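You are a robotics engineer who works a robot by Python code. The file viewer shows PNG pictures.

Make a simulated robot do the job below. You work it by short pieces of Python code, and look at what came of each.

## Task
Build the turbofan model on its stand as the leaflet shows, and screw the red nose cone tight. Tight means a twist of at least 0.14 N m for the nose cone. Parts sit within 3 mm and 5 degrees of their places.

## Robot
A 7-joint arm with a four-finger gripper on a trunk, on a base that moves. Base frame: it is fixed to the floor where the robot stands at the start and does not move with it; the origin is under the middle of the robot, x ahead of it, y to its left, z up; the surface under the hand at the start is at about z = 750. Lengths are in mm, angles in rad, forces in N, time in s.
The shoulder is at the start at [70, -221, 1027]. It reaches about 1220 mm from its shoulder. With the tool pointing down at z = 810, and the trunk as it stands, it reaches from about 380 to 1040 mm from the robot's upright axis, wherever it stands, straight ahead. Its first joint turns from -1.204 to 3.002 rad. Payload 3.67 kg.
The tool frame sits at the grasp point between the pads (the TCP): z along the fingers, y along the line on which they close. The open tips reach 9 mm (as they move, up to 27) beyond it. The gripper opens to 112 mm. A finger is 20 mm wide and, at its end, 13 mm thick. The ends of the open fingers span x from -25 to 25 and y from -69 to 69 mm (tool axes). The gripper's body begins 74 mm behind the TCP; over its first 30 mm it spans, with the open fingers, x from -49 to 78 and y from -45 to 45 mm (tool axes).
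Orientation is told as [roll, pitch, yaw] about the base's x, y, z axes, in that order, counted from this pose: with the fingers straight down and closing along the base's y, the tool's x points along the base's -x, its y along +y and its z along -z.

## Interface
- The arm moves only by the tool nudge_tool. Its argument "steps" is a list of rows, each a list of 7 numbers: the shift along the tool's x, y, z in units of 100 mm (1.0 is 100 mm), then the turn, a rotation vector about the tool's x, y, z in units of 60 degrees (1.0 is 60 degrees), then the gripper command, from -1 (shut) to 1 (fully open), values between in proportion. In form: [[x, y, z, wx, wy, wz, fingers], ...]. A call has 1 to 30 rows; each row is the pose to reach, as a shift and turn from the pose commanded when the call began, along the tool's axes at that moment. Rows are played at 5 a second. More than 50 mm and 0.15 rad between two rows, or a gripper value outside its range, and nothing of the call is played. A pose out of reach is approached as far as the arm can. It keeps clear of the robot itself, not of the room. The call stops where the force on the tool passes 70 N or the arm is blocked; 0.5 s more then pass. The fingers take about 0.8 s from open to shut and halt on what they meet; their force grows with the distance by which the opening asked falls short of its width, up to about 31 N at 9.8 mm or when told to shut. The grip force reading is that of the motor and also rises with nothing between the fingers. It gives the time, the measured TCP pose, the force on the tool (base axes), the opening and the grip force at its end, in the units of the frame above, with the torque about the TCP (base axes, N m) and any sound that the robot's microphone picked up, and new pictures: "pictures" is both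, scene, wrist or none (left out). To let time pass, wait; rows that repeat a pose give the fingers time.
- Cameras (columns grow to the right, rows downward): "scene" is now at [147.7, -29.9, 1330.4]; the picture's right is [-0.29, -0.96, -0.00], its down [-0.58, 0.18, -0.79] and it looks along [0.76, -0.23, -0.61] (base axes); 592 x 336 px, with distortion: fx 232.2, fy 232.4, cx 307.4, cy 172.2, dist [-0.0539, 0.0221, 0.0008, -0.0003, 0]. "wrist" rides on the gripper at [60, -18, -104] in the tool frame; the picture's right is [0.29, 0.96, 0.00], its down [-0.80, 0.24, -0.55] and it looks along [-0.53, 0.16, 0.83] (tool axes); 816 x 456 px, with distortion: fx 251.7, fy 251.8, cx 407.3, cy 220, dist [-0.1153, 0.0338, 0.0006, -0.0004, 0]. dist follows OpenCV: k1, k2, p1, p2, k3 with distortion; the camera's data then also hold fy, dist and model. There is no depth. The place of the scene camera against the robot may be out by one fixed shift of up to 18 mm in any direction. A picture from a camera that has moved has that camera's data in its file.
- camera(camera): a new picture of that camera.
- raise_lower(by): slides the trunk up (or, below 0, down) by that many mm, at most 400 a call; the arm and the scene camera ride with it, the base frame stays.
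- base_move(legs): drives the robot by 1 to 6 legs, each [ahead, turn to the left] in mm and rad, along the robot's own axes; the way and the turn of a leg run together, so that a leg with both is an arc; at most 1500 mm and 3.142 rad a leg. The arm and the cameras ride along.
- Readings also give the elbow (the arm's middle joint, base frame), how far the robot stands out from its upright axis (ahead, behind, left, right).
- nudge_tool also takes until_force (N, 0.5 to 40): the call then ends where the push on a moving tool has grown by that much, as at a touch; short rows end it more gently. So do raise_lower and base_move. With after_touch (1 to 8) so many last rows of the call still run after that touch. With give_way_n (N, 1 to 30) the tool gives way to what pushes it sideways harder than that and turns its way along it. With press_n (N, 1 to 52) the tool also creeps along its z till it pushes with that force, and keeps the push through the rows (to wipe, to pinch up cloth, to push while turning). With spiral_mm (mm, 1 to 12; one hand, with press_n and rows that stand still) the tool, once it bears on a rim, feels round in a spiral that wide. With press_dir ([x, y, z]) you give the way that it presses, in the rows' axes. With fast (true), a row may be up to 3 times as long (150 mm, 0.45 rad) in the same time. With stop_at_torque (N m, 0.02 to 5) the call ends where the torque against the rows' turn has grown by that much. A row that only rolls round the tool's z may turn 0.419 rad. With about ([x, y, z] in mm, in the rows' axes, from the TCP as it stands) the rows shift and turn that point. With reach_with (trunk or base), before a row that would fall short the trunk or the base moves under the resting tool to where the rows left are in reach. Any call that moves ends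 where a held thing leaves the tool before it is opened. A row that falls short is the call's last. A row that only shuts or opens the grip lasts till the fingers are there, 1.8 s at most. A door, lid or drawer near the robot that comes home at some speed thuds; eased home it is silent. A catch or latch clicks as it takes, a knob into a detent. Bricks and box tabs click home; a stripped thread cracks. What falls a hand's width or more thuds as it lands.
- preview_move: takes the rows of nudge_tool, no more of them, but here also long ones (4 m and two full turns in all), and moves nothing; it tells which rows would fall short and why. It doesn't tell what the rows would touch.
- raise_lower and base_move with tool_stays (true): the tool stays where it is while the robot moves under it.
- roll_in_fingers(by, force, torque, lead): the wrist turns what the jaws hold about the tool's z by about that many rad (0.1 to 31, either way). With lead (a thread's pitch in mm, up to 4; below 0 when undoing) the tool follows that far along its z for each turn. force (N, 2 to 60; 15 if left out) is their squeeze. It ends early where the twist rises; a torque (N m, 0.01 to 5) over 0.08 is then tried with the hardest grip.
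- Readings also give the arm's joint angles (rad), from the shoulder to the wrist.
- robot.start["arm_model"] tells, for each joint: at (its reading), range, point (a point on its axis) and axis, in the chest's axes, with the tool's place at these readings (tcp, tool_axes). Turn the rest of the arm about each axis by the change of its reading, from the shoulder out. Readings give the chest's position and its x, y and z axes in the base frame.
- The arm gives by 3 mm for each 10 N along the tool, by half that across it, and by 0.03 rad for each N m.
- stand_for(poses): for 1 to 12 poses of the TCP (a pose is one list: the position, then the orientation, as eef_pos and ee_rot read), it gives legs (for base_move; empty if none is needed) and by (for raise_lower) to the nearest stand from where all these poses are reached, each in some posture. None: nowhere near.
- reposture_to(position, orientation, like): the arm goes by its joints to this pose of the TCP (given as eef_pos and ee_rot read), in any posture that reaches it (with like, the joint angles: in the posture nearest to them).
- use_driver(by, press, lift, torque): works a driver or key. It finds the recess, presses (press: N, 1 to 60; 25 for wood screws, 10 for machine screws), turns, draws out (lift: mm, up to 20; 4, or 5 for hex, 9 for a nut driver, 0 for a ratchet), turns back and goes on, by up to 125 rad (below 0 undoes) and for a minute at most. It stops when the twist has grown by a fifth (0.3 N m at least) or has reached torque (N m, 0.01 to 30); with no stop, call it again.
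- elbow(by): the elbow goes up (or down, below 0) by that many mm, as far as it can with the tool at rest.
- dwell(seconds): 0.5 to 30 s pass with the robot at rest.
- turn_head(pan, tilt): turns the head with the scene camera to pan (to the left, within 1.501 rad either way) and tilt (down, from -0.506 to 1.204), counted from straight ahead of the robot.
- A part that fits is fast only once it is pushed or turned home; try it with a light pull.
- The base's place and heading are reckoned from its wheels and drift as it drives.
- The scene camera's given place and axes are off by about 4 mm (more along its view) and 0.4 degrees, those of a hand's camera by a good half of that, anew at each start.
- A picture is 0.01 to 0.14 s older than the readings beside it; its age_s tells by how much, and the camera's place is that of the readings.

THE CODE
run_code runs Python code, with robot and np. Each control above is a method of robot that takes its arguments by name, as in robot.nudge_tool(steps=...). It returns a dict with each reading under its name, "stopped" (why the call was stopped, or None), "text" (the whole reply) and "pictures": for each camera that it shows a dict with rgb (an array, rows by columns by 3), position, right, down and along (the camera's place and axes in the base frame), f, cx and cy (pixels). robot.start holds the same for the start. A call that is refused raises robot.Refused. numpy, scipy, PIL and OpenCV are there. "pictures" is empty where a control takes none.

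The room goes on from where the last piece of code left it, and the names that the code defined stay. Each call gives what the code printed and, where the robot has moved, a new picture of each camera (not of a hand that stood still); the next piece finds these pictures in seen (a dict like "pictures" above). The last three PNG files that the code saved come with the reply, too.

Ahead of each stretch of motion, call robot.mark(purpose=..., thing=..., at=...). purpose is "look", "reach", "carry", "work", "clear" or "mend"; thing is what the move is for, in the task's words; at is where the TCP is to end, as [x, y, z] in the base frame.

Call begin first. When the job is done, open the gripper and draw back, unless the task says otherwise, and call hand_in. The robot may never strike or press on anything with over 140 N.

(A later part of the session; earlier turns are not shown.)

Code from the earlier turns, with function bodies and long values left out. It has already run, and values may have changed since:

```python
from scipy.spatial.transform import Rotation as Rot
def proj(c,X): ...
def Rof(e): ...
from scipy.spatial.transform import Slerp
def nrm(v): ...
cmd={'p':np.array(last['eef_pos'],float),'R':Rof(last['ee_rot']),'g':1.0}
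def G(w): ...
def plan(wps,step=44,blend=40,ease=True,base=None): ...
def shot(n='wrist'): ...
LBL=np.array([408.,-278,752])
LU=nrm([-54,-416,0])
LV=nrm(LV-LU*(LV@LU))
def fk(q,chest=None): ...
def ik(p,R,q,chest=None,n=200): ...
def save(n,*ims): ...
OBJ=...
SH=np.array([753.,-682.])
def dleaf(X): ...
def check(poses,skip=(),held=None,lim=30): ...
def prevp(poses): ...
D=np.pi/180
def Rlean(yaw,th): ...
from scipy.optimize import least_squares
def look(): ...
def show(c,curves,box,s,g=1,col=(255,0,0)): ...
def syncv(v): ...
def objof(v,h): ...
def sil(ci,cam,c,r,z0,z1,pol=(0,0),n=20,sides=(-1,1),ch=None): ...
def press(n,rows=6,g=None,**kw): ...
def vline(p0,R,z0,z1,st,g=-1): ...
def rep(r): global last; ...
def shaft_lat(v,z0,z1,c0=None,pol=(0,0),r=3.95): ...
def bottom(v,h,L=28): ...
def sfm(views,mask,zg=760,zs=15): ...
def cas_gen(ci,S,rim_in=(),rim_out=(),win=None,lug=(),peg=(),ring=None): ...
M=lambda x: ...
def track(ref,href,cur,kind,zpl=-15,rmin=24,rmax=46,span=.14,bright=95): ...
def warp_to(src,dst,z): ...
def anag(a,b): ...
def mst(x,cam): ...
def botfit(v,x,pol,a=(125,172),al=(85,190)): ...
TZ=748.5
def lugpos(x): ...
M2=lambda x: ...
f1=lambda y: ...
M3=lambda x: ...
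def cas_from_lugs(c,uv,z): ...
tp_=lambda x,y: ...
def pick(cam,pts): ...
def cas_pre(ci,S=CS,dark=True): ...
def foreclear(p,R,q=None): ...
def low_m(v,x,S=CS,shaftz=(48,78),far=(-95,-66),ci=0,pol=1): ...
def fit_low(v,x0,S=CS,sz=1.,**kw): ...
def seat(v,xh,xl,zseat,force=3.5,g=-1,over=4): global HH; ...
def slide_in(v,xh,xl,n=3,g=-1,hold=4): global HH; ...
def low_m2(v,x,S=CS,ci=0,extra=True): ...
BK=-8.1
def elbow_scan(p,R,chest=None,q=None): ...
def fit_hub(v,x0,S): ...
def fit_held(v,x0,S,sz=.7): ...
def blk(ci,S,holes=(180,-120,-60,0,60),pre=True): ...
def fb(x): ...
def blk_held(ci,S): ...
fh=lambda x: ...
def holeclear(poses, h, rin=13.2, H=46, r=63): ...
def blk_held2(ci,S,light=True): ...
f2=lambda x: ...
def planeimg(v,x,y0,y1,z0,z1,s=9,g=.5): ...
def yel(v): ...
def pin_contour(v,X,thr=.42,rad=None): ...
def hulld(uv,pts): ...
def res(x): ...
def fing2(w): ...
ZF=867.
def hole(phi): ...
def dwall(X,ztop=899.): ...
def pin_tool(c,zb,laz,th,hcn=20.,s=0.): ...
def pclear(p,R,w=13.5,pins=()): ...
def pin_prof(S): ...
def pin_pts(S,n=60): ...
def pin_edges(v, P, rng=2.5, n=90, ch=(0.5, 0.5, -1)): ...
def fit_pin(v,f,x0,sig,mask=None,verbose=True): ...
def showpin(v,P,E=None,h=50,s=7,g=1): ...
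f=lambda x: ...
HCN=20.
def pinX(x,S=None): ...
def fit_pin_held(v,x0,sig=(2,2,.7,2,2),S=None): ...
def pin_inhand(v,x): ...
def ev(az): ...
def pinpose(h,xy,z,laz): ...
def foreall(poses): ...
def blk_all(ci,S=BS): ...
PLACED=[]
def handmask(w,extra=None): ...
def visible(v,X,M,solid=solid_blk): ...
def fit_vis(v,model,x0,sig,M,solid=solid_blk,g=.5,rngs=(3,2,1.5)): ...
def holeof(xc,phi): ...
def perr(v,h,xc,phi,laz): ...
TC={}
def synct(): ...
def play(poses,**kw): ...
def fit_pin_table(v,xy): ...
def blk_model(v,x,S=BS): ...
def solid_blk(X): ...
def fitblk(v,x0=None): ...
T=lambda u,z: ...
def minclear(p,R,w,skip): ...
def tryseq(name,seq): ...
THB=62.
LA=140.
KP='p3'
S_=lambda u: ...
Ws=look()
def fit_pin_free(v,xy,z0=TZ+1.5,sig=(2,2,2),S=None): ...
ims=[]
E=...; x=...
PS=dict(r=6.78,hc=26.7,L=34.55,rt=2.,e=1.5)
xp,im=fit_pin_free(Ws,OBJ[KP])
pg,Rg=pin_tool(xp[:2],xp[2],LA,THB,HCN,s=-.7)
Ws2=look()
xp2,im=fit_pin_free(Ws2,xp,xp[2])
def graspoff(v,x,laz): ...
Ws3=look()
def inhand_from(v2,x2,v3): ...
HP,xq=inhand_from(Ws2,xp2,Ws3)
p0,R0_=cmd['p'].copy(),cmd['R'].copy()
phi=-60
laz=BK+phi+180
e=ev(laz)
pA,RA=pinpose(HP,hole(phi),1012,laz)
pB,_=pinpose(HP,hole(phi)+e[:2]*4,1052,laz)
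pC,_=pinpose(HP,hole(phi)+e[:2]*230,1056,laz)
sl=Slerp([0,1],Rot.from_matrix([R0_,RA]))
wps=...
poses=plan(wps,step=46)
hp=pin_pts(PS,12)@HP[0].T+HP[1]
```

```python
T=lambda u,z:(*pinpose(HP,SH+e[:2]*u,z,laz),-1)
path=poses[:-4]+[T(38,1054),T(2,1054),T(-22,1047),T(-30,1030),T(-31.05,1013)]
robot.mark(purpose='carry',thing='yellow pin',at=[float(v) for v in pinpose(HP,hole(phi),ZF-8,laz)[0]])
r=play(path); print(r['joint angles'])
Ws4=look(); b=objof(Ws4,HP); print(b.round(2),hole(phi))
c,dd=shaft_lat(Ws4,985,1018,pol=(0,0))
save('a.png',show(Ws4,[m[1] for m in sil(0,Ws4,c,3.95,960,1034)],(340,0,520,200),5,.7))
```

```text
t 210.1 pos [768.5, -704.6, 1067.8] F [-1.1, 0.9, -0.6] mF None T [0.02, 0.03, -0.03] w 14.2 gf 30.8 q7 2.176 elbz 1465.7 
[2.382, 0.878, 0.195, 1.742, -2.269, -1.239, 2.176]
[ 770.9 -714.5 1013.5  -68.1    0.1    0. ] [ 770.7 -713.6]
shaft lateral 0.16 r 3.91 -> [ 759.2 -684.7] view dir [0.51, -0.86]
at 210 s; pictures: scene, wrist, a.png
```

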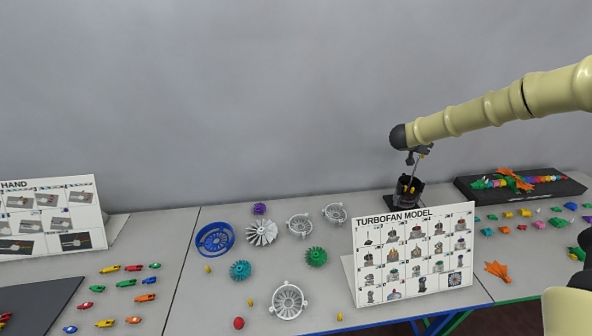

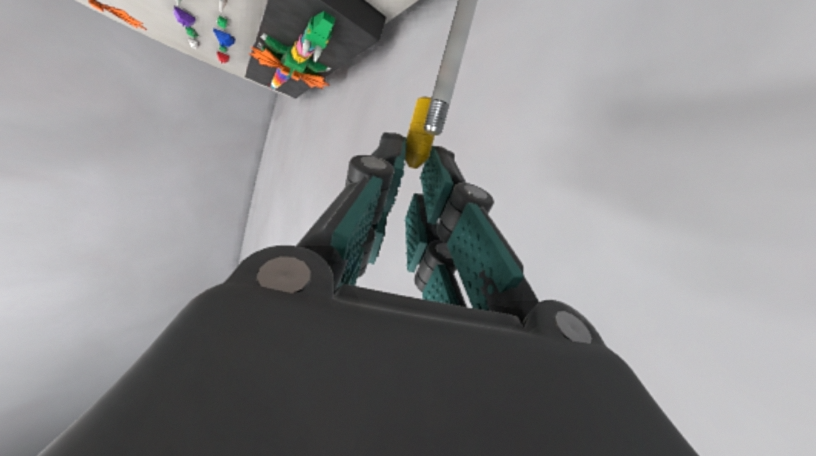

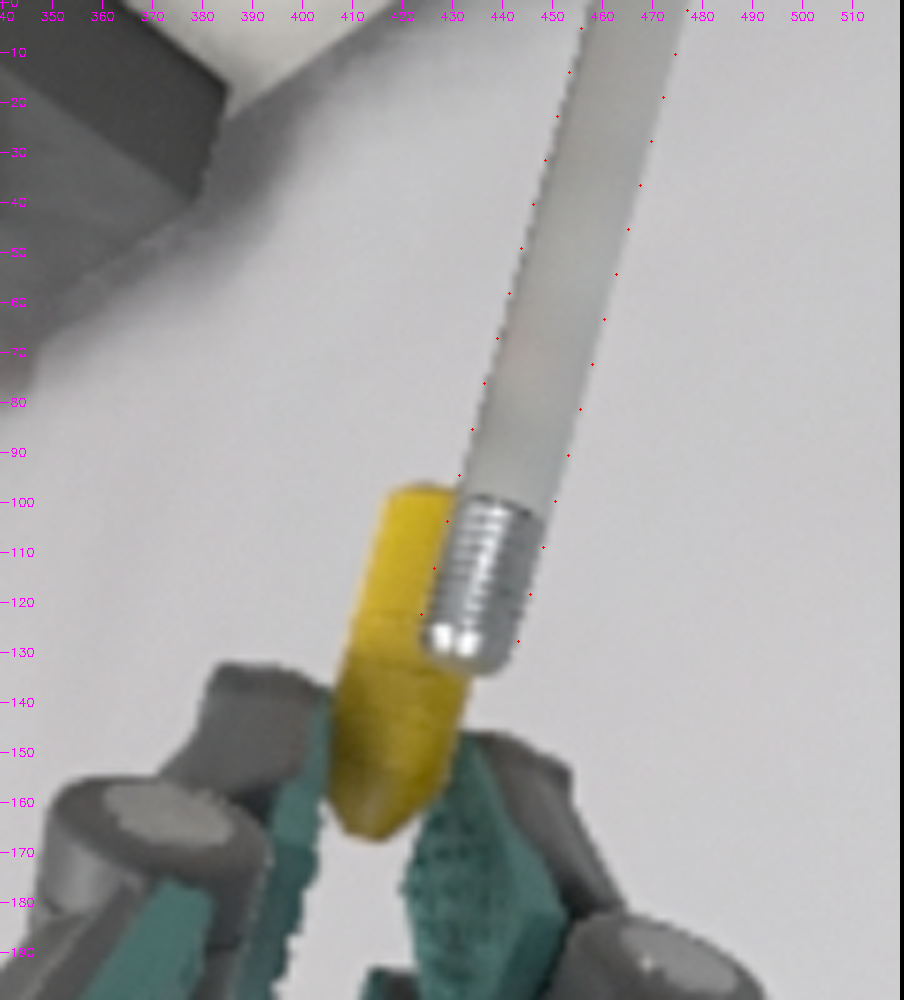

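```python
print('shaft in tool',(Ws4['tR'].T@(np.r_[c,1035]-Ws4['tp'])).round(2))
syncv(Ws4); hc_=np.r_[hole(phi)+(c-SH)*.5,ZF]
T=lambda u,z:(*pinpose(HP,hc_+e*u,hc_[2]+z,laz),-1)
r=play([T(0,z) for z in(136,118,94,68,44,24,11,5)])
Ws5=look(); MP=handmask(14,pin_pts(PS)@HP[0].T+HP[1]); xc5,cur=fitblk(Ws5); d=perr(Ws5,HP,xc5,phi,laz)
save('a.png',show(Ws5,cur,(280,0,620,260),4,.5))
```

```text
shaft in tool [39.7 -0.5 -3.2]
t 212.3 pos [767.4, -704.2, 924.8] F [-0.2, 0.0, 0.3] mF None T [-0.01, 0.02, 0.06] w 14.2 gf 30.9 q7 2.379 elbz 1391.9 
fit [758.9, -684.09, 853.57, -7.92, -0.02, 0.04] sd [0.04, 0.05, 0.03, 0.06, 0.03, 0.04] res 0.3 n 226
pin-hole: u 0.15 lat 0.06 z 2.75 tilt [0.1 0.1]
at 212 s; pictures: scene, wrist, a.png
```

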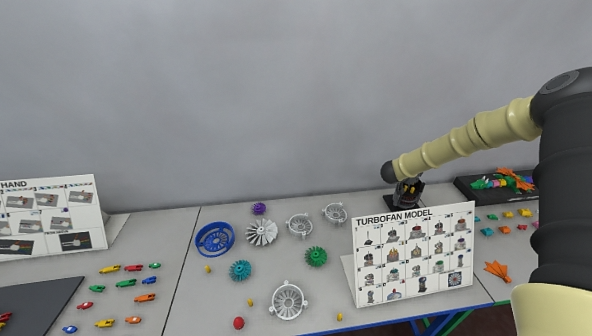

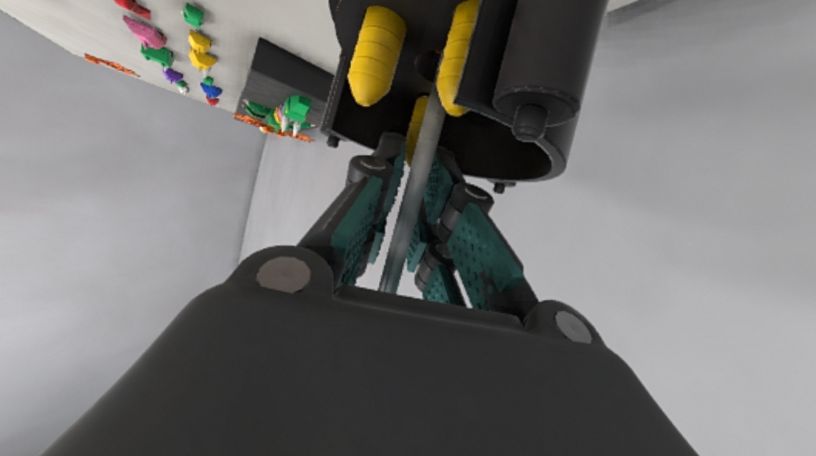

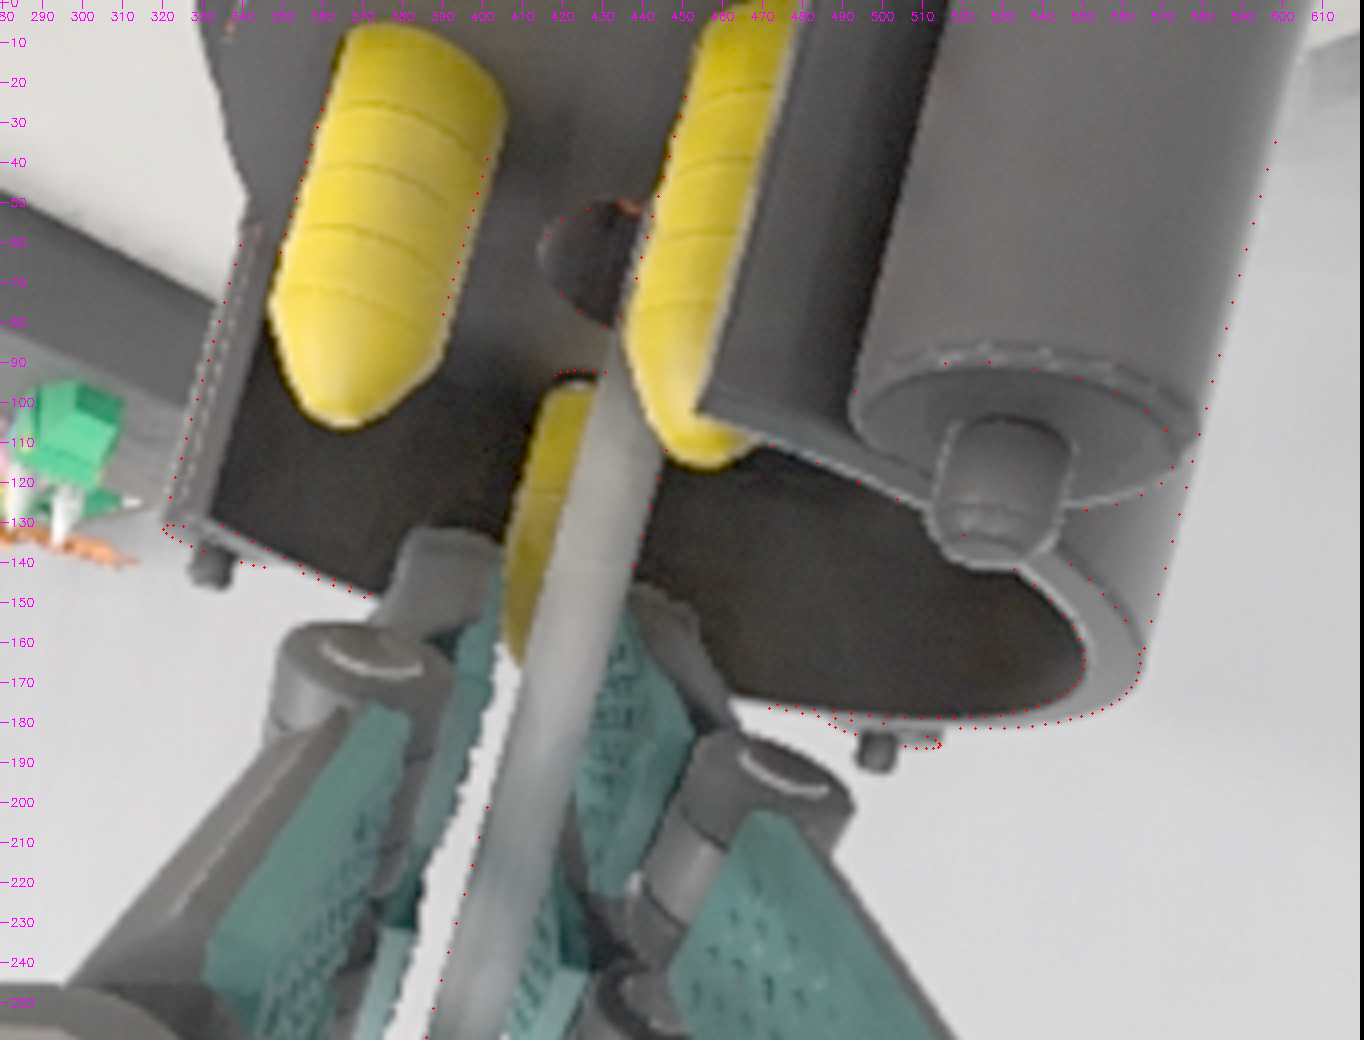

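```python
syncv(Ws5); p1=cmd['p']-np.r_[d[:2],0]; R1=cmd['R'].copy(); z0=d[2]
r=play(vline(p1,R1,z0,-11,2),until_force=2.5)
Ws6=look(); xc6,cur=fitblk(Ws6,xc5); d=perr(Ws6,HP,xc6,phi,laz)
save('a.png',show(Ws6,cur,(370,50,480,180),7,.5))
```

```text
t 213.4 pos [769.6, -703.9, 924.3] F [0.3, -0.3, 0.6] mF None T [-0.01, 0.02, 0.01] w 14.2 gf 30.6 q7 2.379 elbz 1394.9 STOP stopped in row 3: the force on the tool changed by as much as was asked; the commanded pose now lies on the ro
fit [759.47, -683.76, 853.46, -7.87, 0.09, 0.09] sd [0.04, 0.04, 0.03, 0.05, 0.03, 0.05] res 0.28 n 213
pin-hole: u -0.78 lat 0.18 z 1.78 tilt [0.2 0.1]
at 213 s; pictures: scene, wrist, a.png
```

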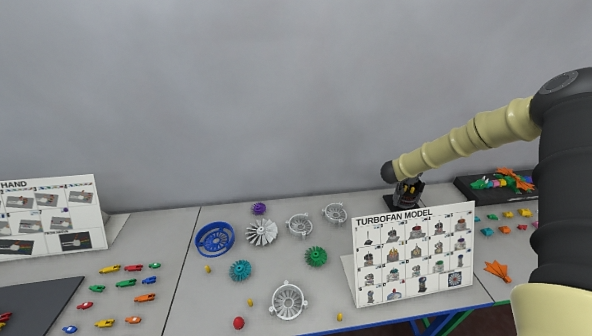

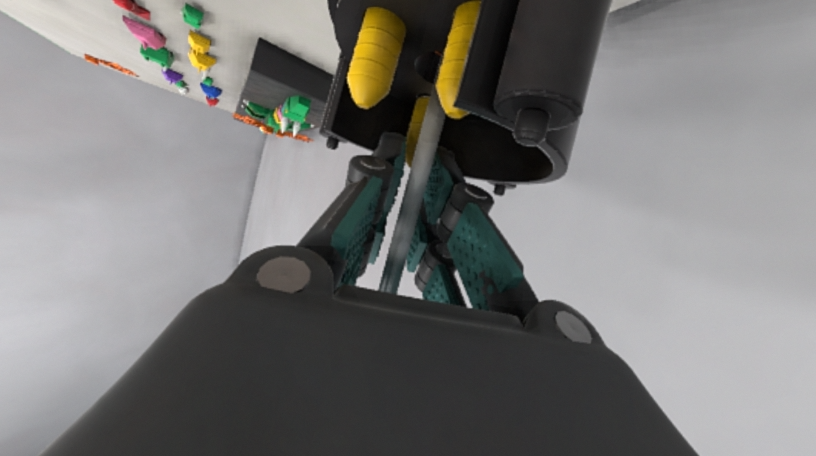

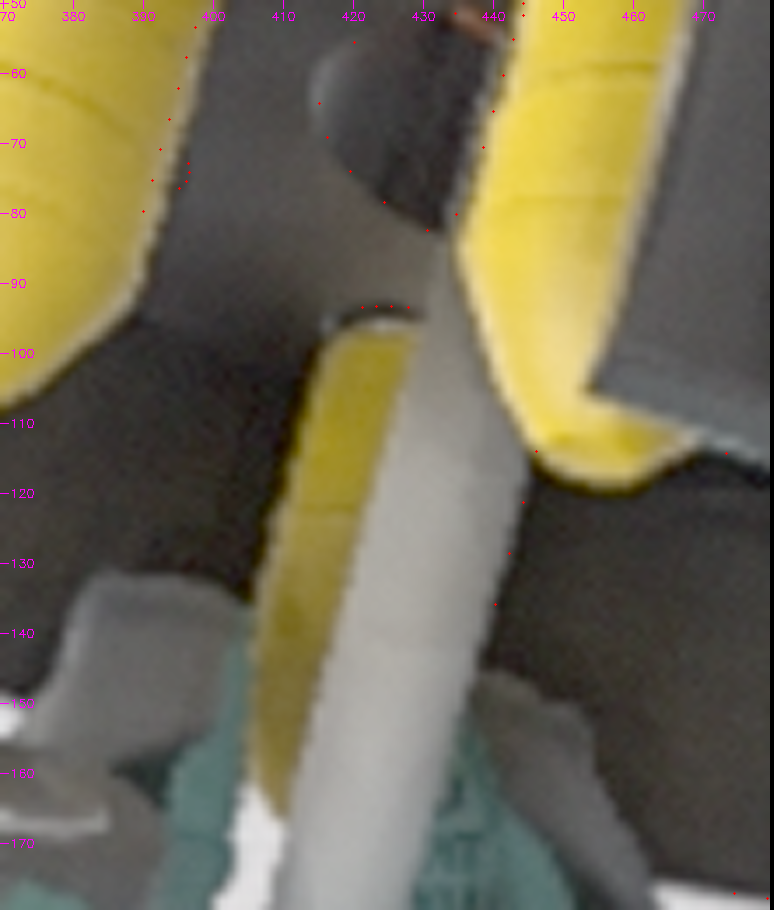

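```python
syncv(Ws6); robot.mark(purpose='work',thing='yellow pin',at=[float(v) for v in Ws6['tp']+e*1.5+[0,0,-9]])
r=play([(cmd['p']+e*1.5,cmd['R'],-1)])
r=press(3,rows=2,spiral_mm=2.2)
Ws7=look(); xc7,cur=fitblk(Ws7,xc6); d=perr(Ws7,HP,xc7,phi,laz)
save('a.png',show(Ws7,cur,(370,50,480,180),7,.5))
```

```text
t 213.8 pos [768.0, -702.4, 923.7] F [-0.8, 0.6, 0.0] mF None T [0.02, 0.0, -0.03] w 14.2 gf 30.5 q7 2.381 elbz 1393.3 
t 233.1 pos [767.4, -704.8, 916.5] F [1.4, 1.4, 1.1] mF [-0.23, 0.19, 2.28] T [0.1, -0.08, 0.01] w 14.2 gf 30.4 q7 2.416 elbz 1393.6 
    {'the tool went since the first touch': [-1.1, -3.2, 0.1]}
fit [758.91, -683.94, 853.62, -7.73, -0.09, 0.67] sd [0.04, 0.04, 0.05, 0.07, 0.05, 0.07] res 0.37 n 161
pin-hole: u -1.41 lat 1.28 z -6.28 tilt [ 0.2 -0.4]
at 233 s; pictures: scene, wrist, a.png
```

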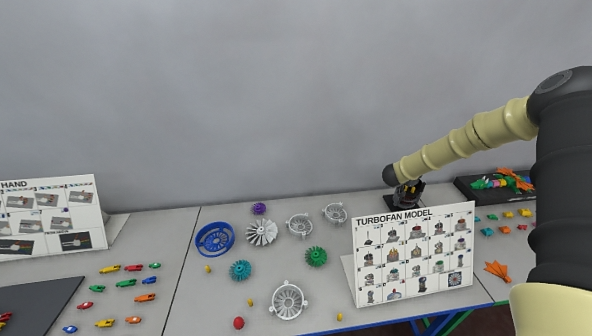

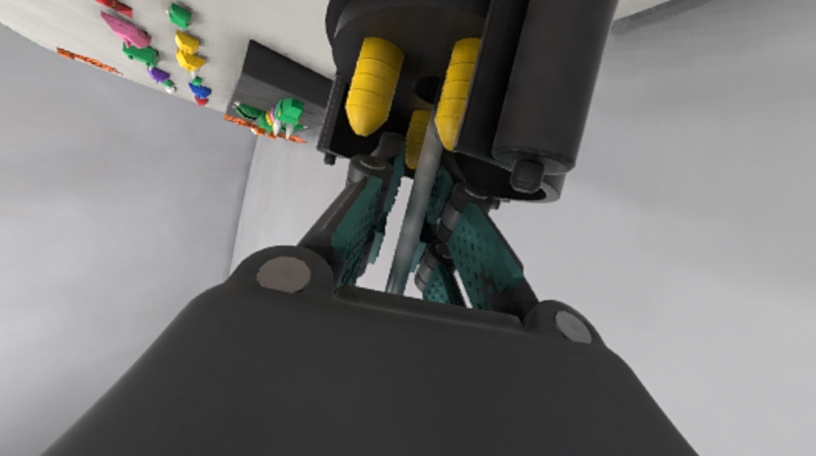

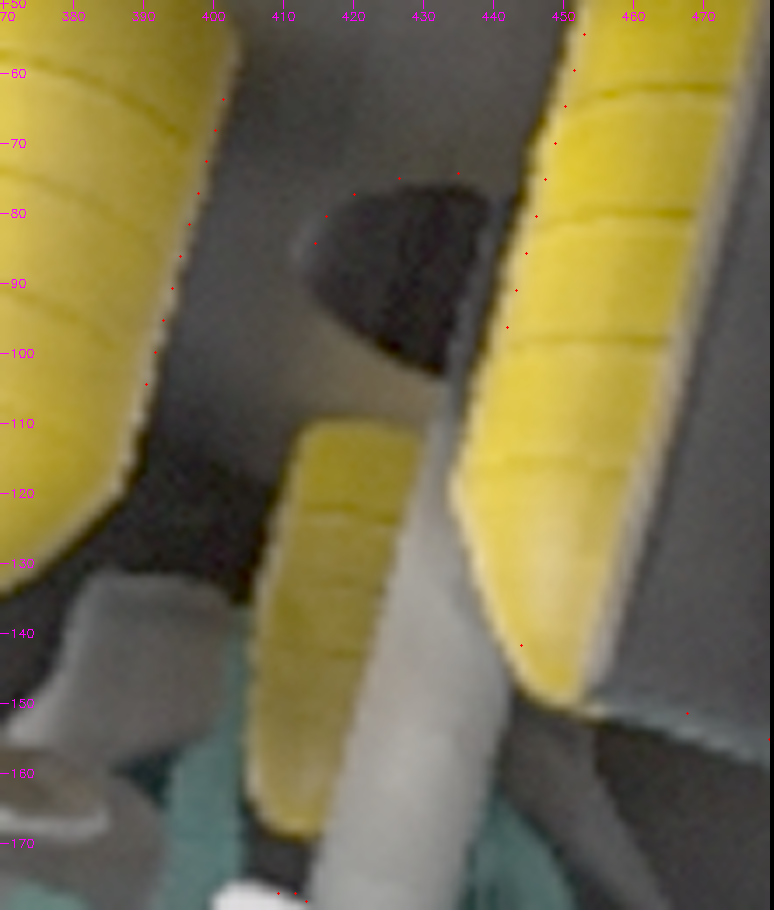

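```python
PLACED.append(-60)
sc=shot('scene'); pts=fk(last['joint angles'],last['chest position'])[2]; tp=np.array(last['eef_pos']); R=Rof(last['ee_rot'])
ax=nrm(pts[3]-pts[5]); cur=[]
for s_ in range(0,260,20):
    c=pts[5]+ax*s_; n=nrm(np.cross(ax,c-sc['position'])); cur.append(np.array([c+n*30,c-n*30]))
cur.append(np.linspace(LBL+LV*308,LBL+LV*308+LU*422,30))
print(pts[5],pts[6],LBL+LV*308,LBL+LV*308+LU*422)
save('a.png',show(sc,cur,(340,90,560,240),6,.7))
```

```text
[ 692.6 -526.5 1022.8] [ 711.2 -571.   996.4] [ 552.9 -296.8 1023.2] [ 498.5 -715.3 1023.2]
at 233 s; pictures: a.png
```

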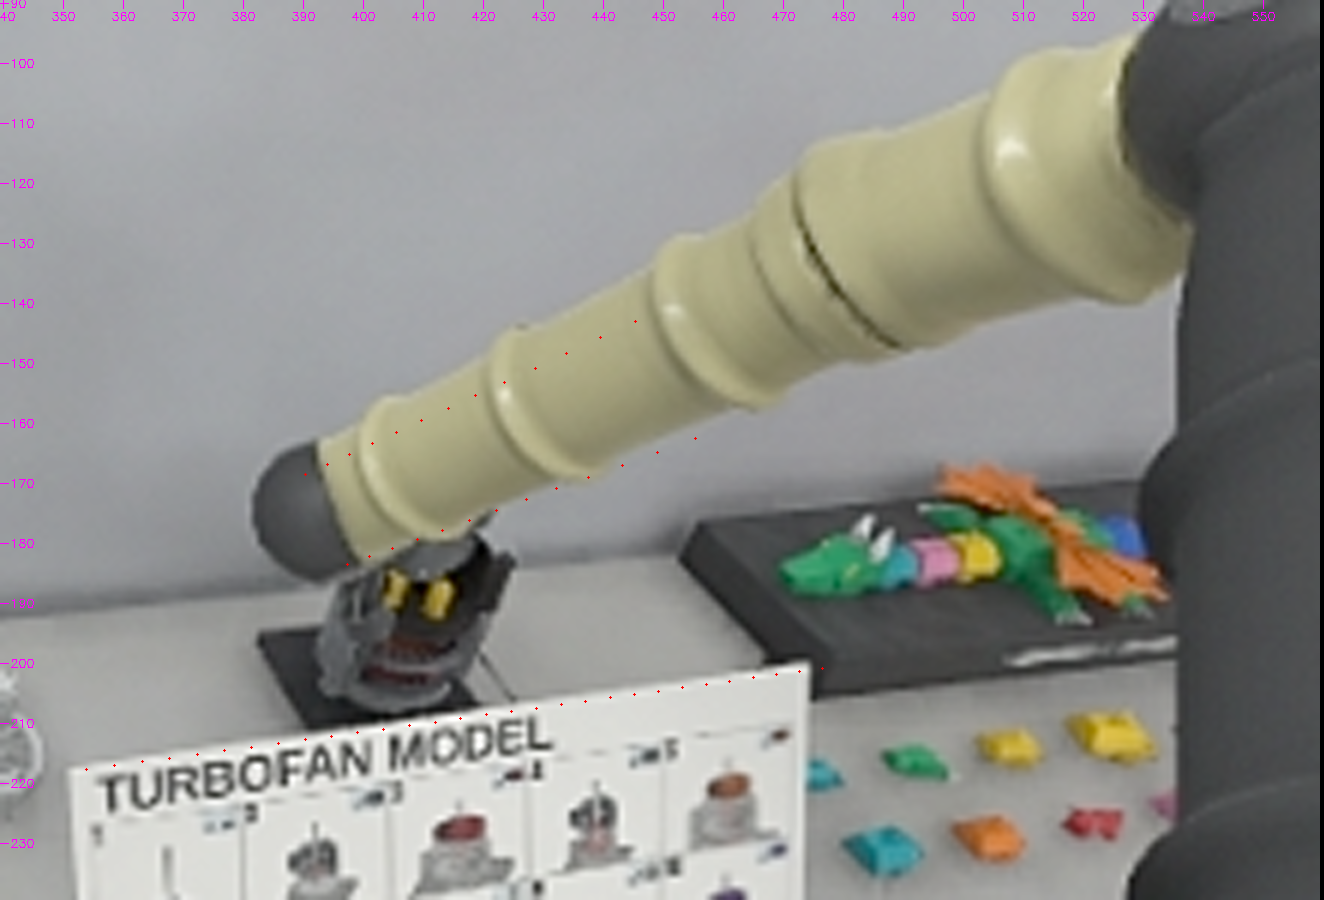

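```python
syncv(Ws7); p0,R0_=cmd['p'].copy(),cmd['R'].copy()
for dz in(0,70,140):
  ch=np.array([0,0,1247.+dz])
  for th in(56,58):
    pp,Rp=pin_tool(OBJ['p4'],751,165,th,HCN); pg,Rg=pin_tool(hole(0),ZF-8,172,th,HCN)
    q=np.array(last['joint angles'])
    for p,R,g in plan([(p0+[0,100,100],R0_,0),(np.array([700,-150,1000.]),Rp,0),(pp+[0,0,60],Rp,0),(pp,Rp,0)],step=40): q,er,pts=ik(p,R,q)
    q1=q.copy()
    for p,R,g in plan([(np.array([760,-250,1080.]),Rg,0),(pg+[0,100,200],Rg,0),(pg+[0,0,190],Rg,0),(pg,Rg,0)],step=40,base=dict(p=pp+[0,0,dz],R=Rp,g=0)): q,er,pts=ik(p,R,q,ch)
    print(dz,th,'clear(43)',round(dleaf(np.linspace(pts[3],pts[5],60)).min()-43),'elbow',pts[3].round(),q.round(2).tolist(),'err',round(er,1),'pick',q1.round(2).tolist())
```

```text
0 56 clear(43) 18 elbow [ 196. -725. 1291.] [2.16, 1.35, 0.44, 1.68, -2.86, -0.32, 1.57] err 0.1 pick [1.71, -0.21, 0.77, 1.77, -2.33, -1.48, 2.57]
0 58 clear(43) 5 elbow [ 177. -731. 1261.] [1.96, 1.41, 0.69, 1.69, -2.86, -0.34, 1.49] err 0.2 pick [1.69, -0.22, 0.76, 1.76, -2.36, -1.51, 2.58]
70 56 clear(43) 15 elbow [ 186. -728. 1273.] [1.27, 1.4, 1.36, 1.62, -2.86, -0.34, 1.41] err 0.1 pick [1.71, -0.21, 0.77, 1.77, -2.33, -1.48, 2.57]
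70 58 clear(43) 2 elbow [ 167. -728. 1241.] [0.82, 1.4, 1.86, 1.62, -2.86, -0.35, 1.32] err 0.1 pick [1.69, -0.22, 0.76, 1.76, -2.36, -1.51, 2.58]
140 56 clear(43) 12 elbow [ 176. -715. 1259.] [0.58, 1.31, 2.08, 1.53, -2.86, -0.33, 1.25] err 0.0 pick [1.71, -0.21, 0.77, 1.77, -2.33, -1.48, 2.57]
140 58 clear(43) -1 elbow [ 158. -710. 1228.] [0.36, 1.27, 2.36, 1.53, -2.86, -0.33, 1.15] err 0.0 pick [1.69, -0.22, 0.76, 1.76, -2.36, -1.51, 2.58]
at 233 s; pictures: none, as the robot has not moved
```

```python
OBJ['p4']=(679.5,175.5,7,35); KP='p4'; LA=160.; e=ev(112)
pg,Rg=pin_tool(OBJ[KP],751,LA,THB,HCN,s=-.7); ppre=pg+[0,0,38]+ev(LA)*4
lat=np.array([-e[1],e[0],0]); p1=p0+e*1.8-lat*1.1
sl=Slerp([0,1],Rot.from_matrix([R0_,Rg])); S_=lambda u:sl(u).as_matrix()
wps=[(p1+[0,0,34]+e*6,R0_,G(18),12),(p1+e*75+[0,0,52],R0_,G(22),25),(np.array([725,-380,990.]),S_(.1),G(24),100),(np.array([700,30,925.]),S_(.8),G(24),100),(ppre+[2,-16,34],Rg,G(24),30),(ppre,Rg,G(24),0)]
poses=plan(wps,step=46,base=dict(p=p1,R=R0_,g=G(17.5)))
poses=[(p1+[0,0,9],R0_,G(17.5))]+poses
check(poses[3:],lim=50); prevp(poses+[(pg,Rg,1)]); foreall(poses+[(pg,Rg,1)]); print(minclear(pg,Rg,24,(KP,)))
for A,B in zip(poses[:4],poses[1:5]):
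    for u in(0,.5): p=(1-u)*A[0]+u*B[0]; print(p.round(),pclear(p,A[1],w=(A[2]+1)*56,pins=[180,120,-60]))
```

```text
clear: {'shaft': (24, 0.0), 'stack': (29, 0.0), 'p4': (26, 20.0)} wrist-shoulder 568 693 rows 21
every row is in reach
forearm [86, 93, 92, 84, 79, 72, 65, 63, 73, 89, 109, 129, 150, 172, 193, 214, 235, 255, 273, 289, 303, 317, 317, 315, 300] q end [1.69, -0.29, 0.73, 1.71, -2.29, -1.58, 2.64]
('blue', 35, 22)
[ 767. -703.  925.] {'wall': 6.0, 'shF': 4.6, 'shB': 17.6, 'floor': 23.3, 'leaf': 114.8, 'room': 85.3, 'pin180': 21.3, 'pin120': 29.6, 'pin-60': 2.8}
[ 766. -701.  932.] {'wall': 10.9, 'shF': 4.6, 'shB': 19.7, 'floor': 30.6, 'leaf': 114.2, 'room': 86.3, 'pin180': 27.2, 'pin120': 34.7, 'pin-60': 9.8}
[ 765. -699.  940.] {'wall': 15.4, 'shF': 4.7, 'shB': 21.8, 'floor': 37.9, 'leaf': 114.0, 'room': 87.2, 'pin180': 32.5, 'pin120': 40.1, 'pin-60': 17.2}
[ 758. -682.  949.] {'wall': 29.5, 'shF': 4.4, 'shB': 40.4, 'floor': 47.7, 'leaf': 106.7, 'room': 96.6, 'pin180': 32.3, 'pin120': 39.8, 'pin-60': 32.0}
[ 751. -665.  959.] {'wall': 33.4, 'shF': 5.3, 'shB': 59.0, 'floor': 57.5, 'leaf': 100.0, 'room': 105.1, 'pin180': 36.9, 'pin120': 40.0, 'pin-60': 51.1}
[ 745. -644.  964.] {'wall': 31.3, 'shF': 6.4, 'shB': 80.4, 'floor': 62.1, 'leaf': 93.1, 'room': 114.2, 'pin180': 43.3, 'pin120': 41.2, 'pin-60': 69.7}
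[ 739. -624.  968.] {'wall': 29.8, 'shF': 25.2, 'shB': 101.8, 'floor': 66.8, 'leaf': 86.1, 'room': 122.3, 'pin180': 56.1, 'pin120': 48.4, 'pin-60': 89.6}
[ 737. -602.  971.] {'wall': 36.6, 'shF': 45.2, 'shB': 122.6, 'floor': 72.7, 'leaf': 82.8, 'room': 127.0, 'pin180': 72.3, 'pin120': 59.6, 'pin-60': 108.6}
at 233 s; pictures: scene, wrist
```

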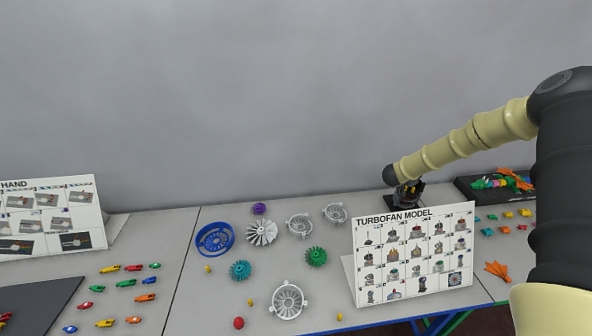

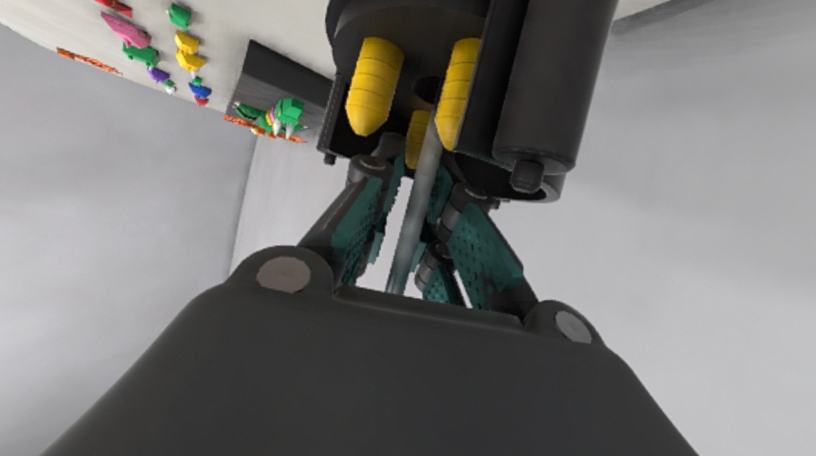

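```python
robot.mark(purpose='clear',thing='yellow pin',at=[float(v) for v in poses[3][0]])
r=play([(p1,R0_,-1),(p1,R0_,G(17.5))]); TC.update(p=cmd['p'].copy(),R=cmd['R'].copy())
poses=poses[:1]+[(poses[1][0],poses[1][1],G(21))]+[(p,R,G(24)) for p,R,g in poses[2:]]
robot.mark(purpose='reach',thing='yellow pin',at=[float(v) for v in pg])
r=play(poses); print(r['joint angles'])
Wt=look(); print(Wt['tp']-ppre)
xp,im=fit_pin_free(Wt,OBJ[KP]); save('a.png',im)
```

```text
t 233.8 pos [765.5, -703.9, 914.3] F [0.0, 1.2, -0.9] mF None T [0.04, -0.02, 0.01] w 17.6 gf 0.0 q7 2.412 elbz 1394.3 
t 239.2 pos [684.8, 182.0, 837.4] F [0.2, -0.4, 0.0] mF None T [-0.01, 0.0, 0.02] w 23.3 gf 0.0 q7 2.567 elbz 1289.9 
[1.707, -0.237, 0.799, 1.712, -2.276, -1.611, 2.567]
[18.4  0.6 -5.8]
pin [679.62, 176.95, 751.88] sd [0.18, 0.06, 0.12] res 0.12 90
at 239 s; pictures: scene, wrist, a.png
```

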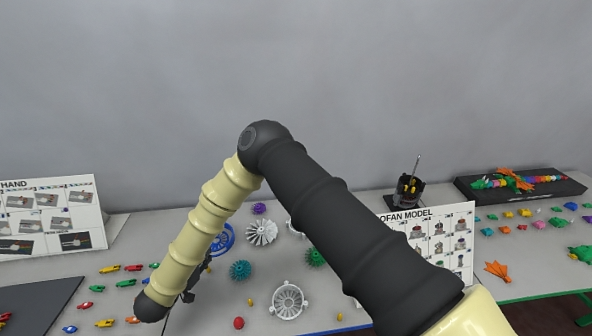

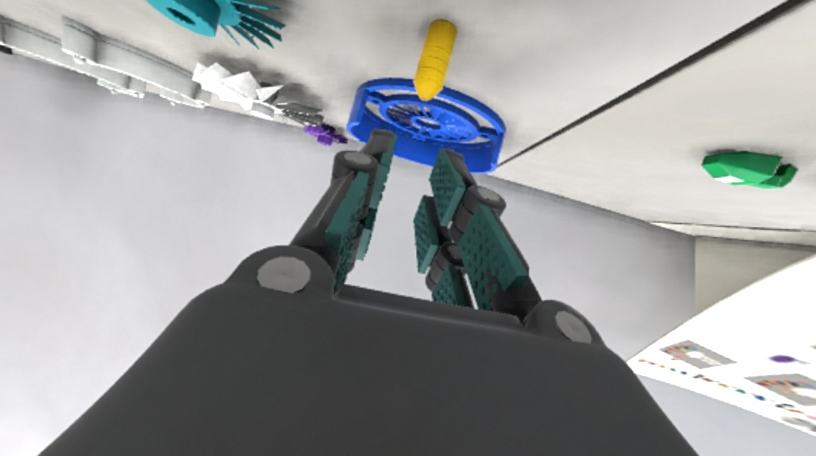

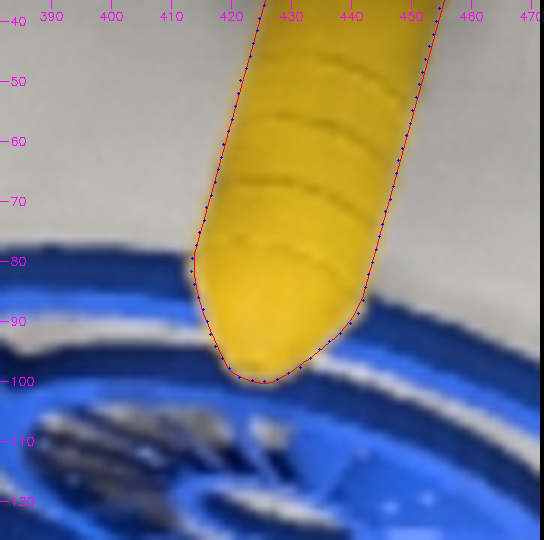

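```python
syncv(Wt); TC.update(p=cmd['p'].copy(),R=cmd['R'].copy()); pg,Rg=pin_tool(xp[:2],xp[2],LA,THB,HCN,s=-1.2); print(pg-cmd['p'])
e_=ev(LA)
r=play([(pg-e_*7+[0,0,23],Rg,G(23)),(pg-e_*1+[0,0,8],Rg,G(23)),(pg,Rg,G(23))])
Wt2=look(); xp2,im=fit_pin_free(Wt2,xp,xp[2]); save('a.png',im)
d=graspoff(Wt2,xp2,LA)
```

```text
[-14.   -0.7 -31.3]
t 240.2 pos [672.8, 179.7, 806.2] F [0.2, 0.2, 0.3] mF None T [0.0, 0.0, 0.0] w 23.3 gf 0.1 q7 2.606 elbz 1263.7 
pin [678.83, 176.54, 750.86] sd [0.24, 0.06, 0.08] res 0.24 90
corner-pin: u -3.09 lat -0.49 height 20.80
at 240 s; pictures: scene, wrist, a.png
```

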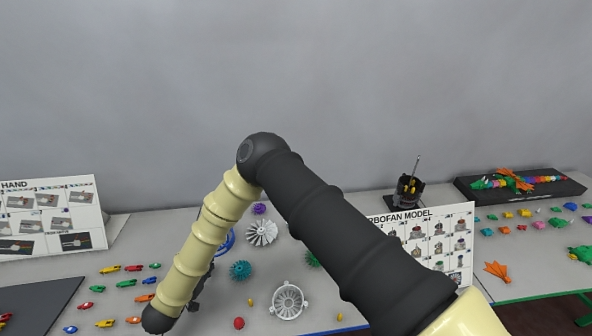

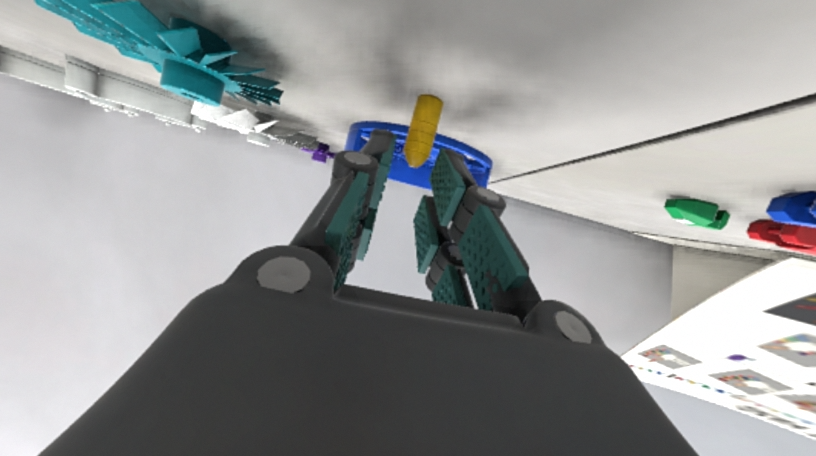

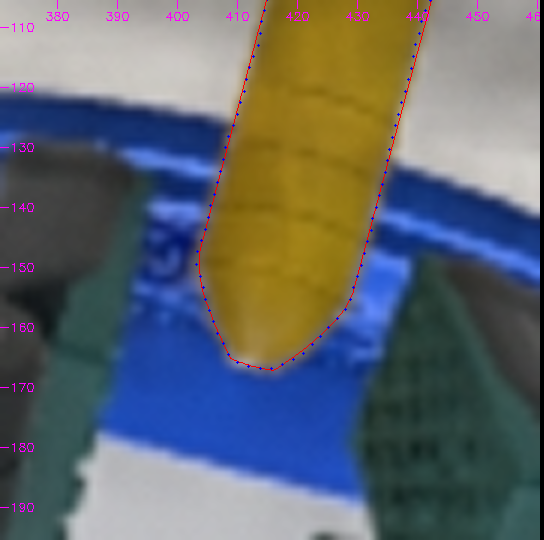

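```python
syncv(Wt2); p1=cmd['p']+e_*2+np.array([-e_[1],e_[0],0])*.3+[0,0,-.5]
r=play([(p1,cmd['R'],G(23)),(p1,cmd['R'],G(23)),(p1,cmd['R'],-1)]); OBJ.pop(KP)
Wt3=look()
xq,E=fit_pin_held(Wt3,[*xp2,0,0],sig=(1.5,1.5,1,.7,.7)); HP=pin_inhand(Wt3,xq); print('held',HP[1].round(2)); graspoff(Wt3,xq,LA); save('a.png',showpin(Wt3,pinX(xq),E,50,7))
```

```text
t 241.8 pos [670.3, 180.4, 806.3] F [0.6, 0.7, 0.8] mF [0.24, 0.11, 0.58] T [0.05, -0.01, 0.0] w 13.9 gf 30.8 q7 2.609 elbz 1261.8 
pin [680.02, 176.71, 751.2, 0.42, -1.11] sd [0.41, 0.1, 0.12, 0.44, 2.02] res 0.23 88
held [43.3  0.2 35.4]
corner-pin: u -0.25 lat 0.21 height 20.61
at 242 s; pictures: scene, wrist, a.png
```

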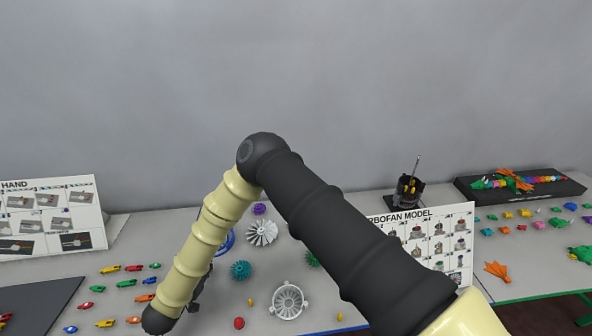

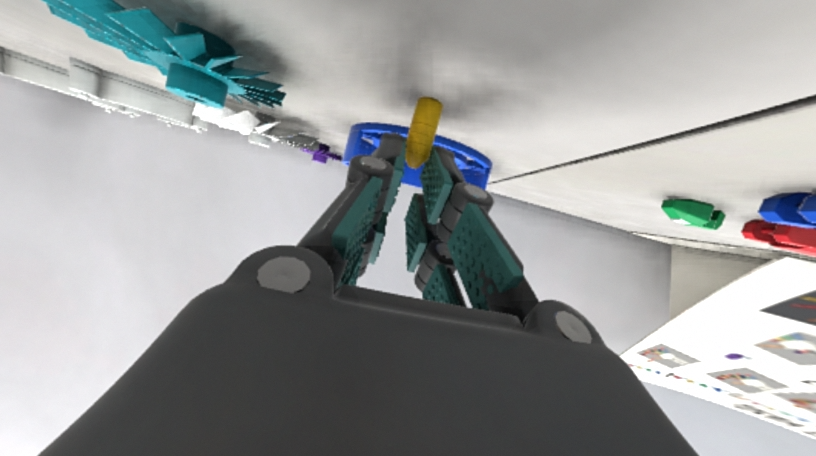

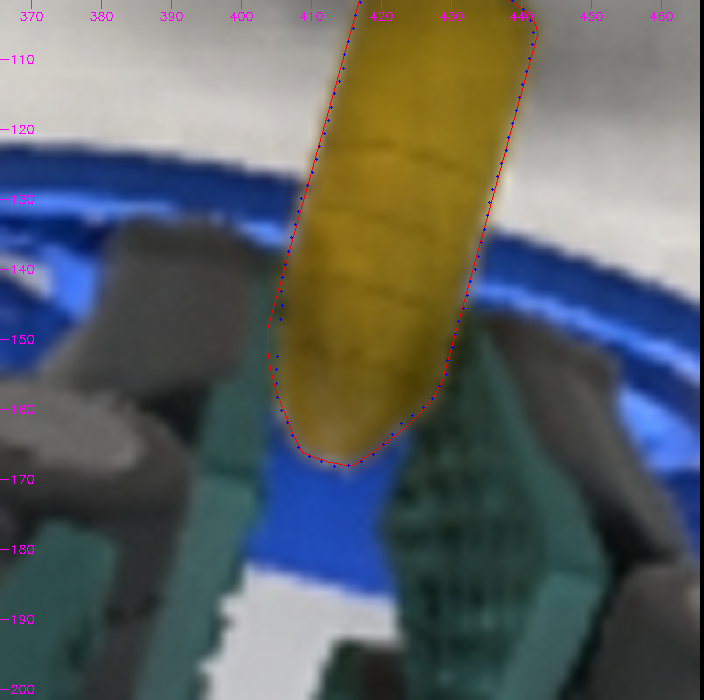

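```python
HP=(pin_inhand(Wt3,[*xq[:3],0.2,0])[0],np.array([43.3,0.1,35.3]))
synct(); print('true cmd - measured',cmd['p']-Wt3['tp'],Rot.from_matrix(cmd['R'].T@Wt3['tR']).as_rotvec()/D*10); p0,R0_=cmd['p'].copy(),cmd['R'].copy()
phi=60; laz=BK+phi+180; e=ev(laz)
pA,RA=pinpose(HP,hole(phi),1013,laz); pB,_=pinpose(HP,hole(phi),1066,laz)
def qpath(poses,q=None):
    q=np.array(last['joint angles']) if q is None else q; Q=[]
    for p,R,g in poses: q,er,pts=ik(p,R,q); Q.append(np.r_[q,er,dleaf(np.linspace(pts[3],pts[5],40)).min()-43,pts[3][2]])
    return np.array(Q)
for thv in(62,40,25):
    wps=[(p0+[0,0,70],R0_,-1,40),(np.array([725,-120,1060.]),Rlean((175-180)*D,(thv+62)/2*D),-1,120),(np.array([760,-400,1115.]),Rlean((208-180)*D,thv*D),-1,120),(pB+[0,20,0],RA,-1,25),(pA,RA,-1,0)]
    poses=plan(wps,step=46); hp=pin_pts(PS,12)@HP[0].T+HP[1]
    print(thv); check(poses,held=hp,lim=60); prevp(poses); Q=qpath(poses); print(np.array2string(Q[::3],precision=2,suppress_small=True,floatmode='fixed',max_line_width=150)); print('max dq',abs(np.diff(Q[:,:7],axis=0)).max().round(2))
```

```text
true cmd - measured [-1.4  0.5 -0.4] [-0.2 -0.8  0. ]
62
clear: {'leaf': (49, 11.3), 'table': (26, 0.0), 'shaft': (9, 23.0), 'blue': (47, 0.7)} wrist-shoulder 473 839 rows 24
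every row is in reach
[[   1.69   -0.24    0.79    1.74   -2.31   -1.63    2.60    0.00  296.51 1284.13]
 [   1.88   -0.07    0.80    1.98   -2.35   -1.57    2.57    0.01  296.19 1383.12]
 [   2.06    0.16    0.71    2.18   -2.50   -1.42    2.51    0.01  250.88 1466.00]
 [   2.24    0.43    0.55    2.29   -2.73   -1.17    2.38    0.02  177.60 1523.30]
 [   2.22    1.03    0.66    2.27   -2.85   -0.80    1.75    0.00  121.22 1400.04]
 [   2.61    1.18    0.25    2.09   -2.63   -0.18    1.30    0.00  148.96 1408.59]
 [   2.74    1.05   -0.09    1.78   -2.65    0.45    1.24    0.11  177.85 1470.07]
 [   2.55    1.06   -0.06    1.38   -2.76    0.97    1.23    0.03  206.39 1440.48]]
max dq 0.34
40
clear: {'table': (26, 0.0), 'shaft': (9, 23.0), 'blue': (47, 0.3)} wrist-shoulder 496 839 rows 24
every row is in reach
[[   1.69   -0.24    0.79    1.74   -2.31   -1.63    2.60    0.00  296.51 1284.13]
 [   1.88   -0.05    0.82    1.98   -2.33   -1.54    2.53    0.01  294.08 1384.88]
 [   2.06    0.22    0.76    2.17   -2.41   -1.33    2.40    0.01  253.29 1466.79]
 [   2.25    0.51    0.63    2.25   -2.48   -1.02    2.15    0.03  199.60 1519.65]
 [   2.50    0.73    0.36    2.20   -2.43   -0.55    1.72    0.14  174.61 1545.52]
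 [   2.69    0.64   -0.05    2.02   -2.32    0.08    1.38    0.05  214.13 1605.45]
 [   2.69    0.77   -0.22    1.76   -2.50    0.55    1.26    0.03  220.32 1565.23]
 [   2.54    0.97   -0.15    1.38   -2.61    1.01    1.14    0.09  210.36 1466.39]]
max dq 0.22
25
clear: {'table': (26, 0.0), 'shaft': (9, 23.0), 'blue': (47, 0.3)} wrist-shoulder 515 839 rows 24
every row is in reach
[[   1.69   -0.24    0.79    1.74   -2.31   -1.63    2.60    0.00  296.51 1284.13]
 [   1.88   -0.03    0.84    1.98   -2.31   -1.51    2.51    0.01  292.64 1385.79]
 [   2.06    0.25    0.79    2.15   -2.34   -1.28    2.33    0.02  255.13 1465.83]
 [   2.25    0.54    0.68    2.21   -2.27   -0.96    1.96    0.05  215.30 1516.37]
 [   2.49    0.71    0.41    2.13   -1.91   -0.57    1.26    0.01  208.86 1550.88]
 [   2.58    0.96    0.35    1.95   -1.27   -0.60    0.18    0.00  254.03 1490.77]
 [   2.49    1.31    0.53    1.73   -0.96   -0.76   -0.59    0.00  230.43 1351.84]
 [   2.21    1.39    0.74    1.38   -0.34   -0.96   -1.43    0.00  181.66 1296.87]]
max dq 0.39
at 242 s; pictures: scene, wrist
```

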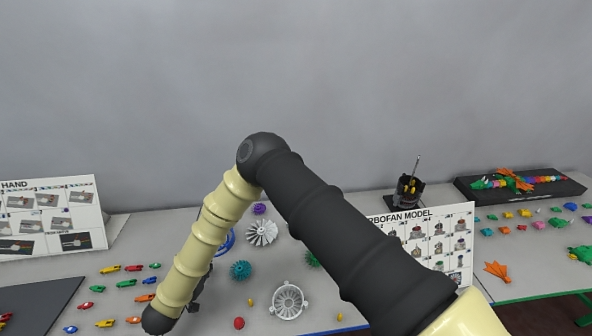

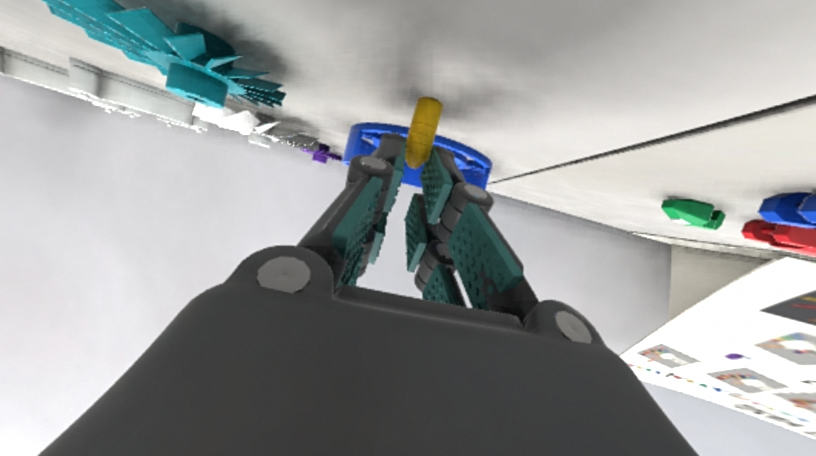

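```python
thv=42
wps=[(p0+[0,0,70],R0_,-1,40),(np.array([725,-120,1060.]),Rlean((175-180)*D,(thv+62)/2*D),-1,120),(np.array([760,-400,1118.]),Rlean((208-180)*D,thv*D),-1,120),(pB+[0,10,0],RA,-1,22),(pA,RA,-1,0)]
poses=plan(wps,step=46); dn=vline(pA,RA,1013,859,30)
check(poses,held=hp,lim=60); prevp(poses+dn); Q=qpath(poses+dn); print(np.array2string(Q[-12:],precision=2,suppress_small=True,floatmode='fixed',max_line_width=150))
for q in poses[-6:]: b=q[0]+q[1]@HP[1]; print(b.round(),pclear(q[0],q[1],14))
```

```text
clear: {'table': (27, 0.0), 'shaft': (9, 23.0), 'blue': (47, 0.3)} wrist-shoulder 493 839 rows 24
every row is in reach
[[   2.70    0.82   -0.19    1.75   -2.59    0.53    1.32    0.03  218.21 1549.26]
 [   2.68    0.89   -0.19    1.64   -2.63    0.68    1.27    0.04  214.89 1519.97]
 [   2.63    0.96   -0.17    1.51   -2.67    0.84    1.23    0.05  213.09 1489.26]
 [   2.55    1.01   -0.11    1.36   -2.69    1.00    1.19    0.11  212.89 1454.18]
 [   2.47    1.04   -0.06    1.32   -2.69    1.02    1.15    0.01  189.89 1429.79]
 [   2.43    1.05   -0.04    1.31   -2.68    1.02    1.14    0.00  178.72 1420.07]
 [   2.37    1.06   -0.01    1.30   -2.67    1.01    1.11    0.00  159.56 1405.49]
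 [   2.31    1.07    0.02    1.28   -2.66    1.01    1.07    0.00  141.07 1390.61]
 [   2.24    1.08    0.06    1.27   -2.64    1.01    1.04    0.00  123.25 1375.45]
 [   2.17    1.08    0.10    1.25   -2.62    1.01    1.01    0.00  106.02 1359.97]
 [   2.10    1.08    0.14    1.23   -2.60    1.01    0.98    0.00   89.44 1344.12]
 [   2.03    1.08    0.18    1.20   -2.58    1.01    0.95    0.00   73.40 1327.79]]
[ 765. -520. 1063.] {'wall': 202.6, 'shF': 140.3, 'shB': 101.0, 'floor': 238.4, 'leaf': 151.9, 'room': 110.9}
[ 770. -562. 1064.] {'wall': 191.5, 'shF': 104.5, 'shB': 72.2, 'floor': 226.7, 'leaf': 157.1, 'room': 103.6}
[ 774. -604. 1065.] {'wall': 184.8, 'shF': 78.9, 'shB': 68.3, 'floor': 219.7, 'leaf': 164.1, 'room': 96.7}
[ 778. -646. 1061.] {'wall': 178.1, 'shF': 59.0, 'shB': 81.3, 'floor': 214.2, 'leaf': 170.6, 'room': 90.0}
[ 778. -657. 1029.] {'wall': 146.8, 'shF': 26.5, 'shB': 73.2, 'floor': 182.0, 'leaf': 162.0, 'room': 88.2}
[ 778. -660. 1013.] {'wall': 131.6, 'shF': 12.4, 'shB': 67.9, 'floor': 166.2, 'leaf': 159.4, 'room': 87.8}
at 242 s; pictures: scene, wrist
```

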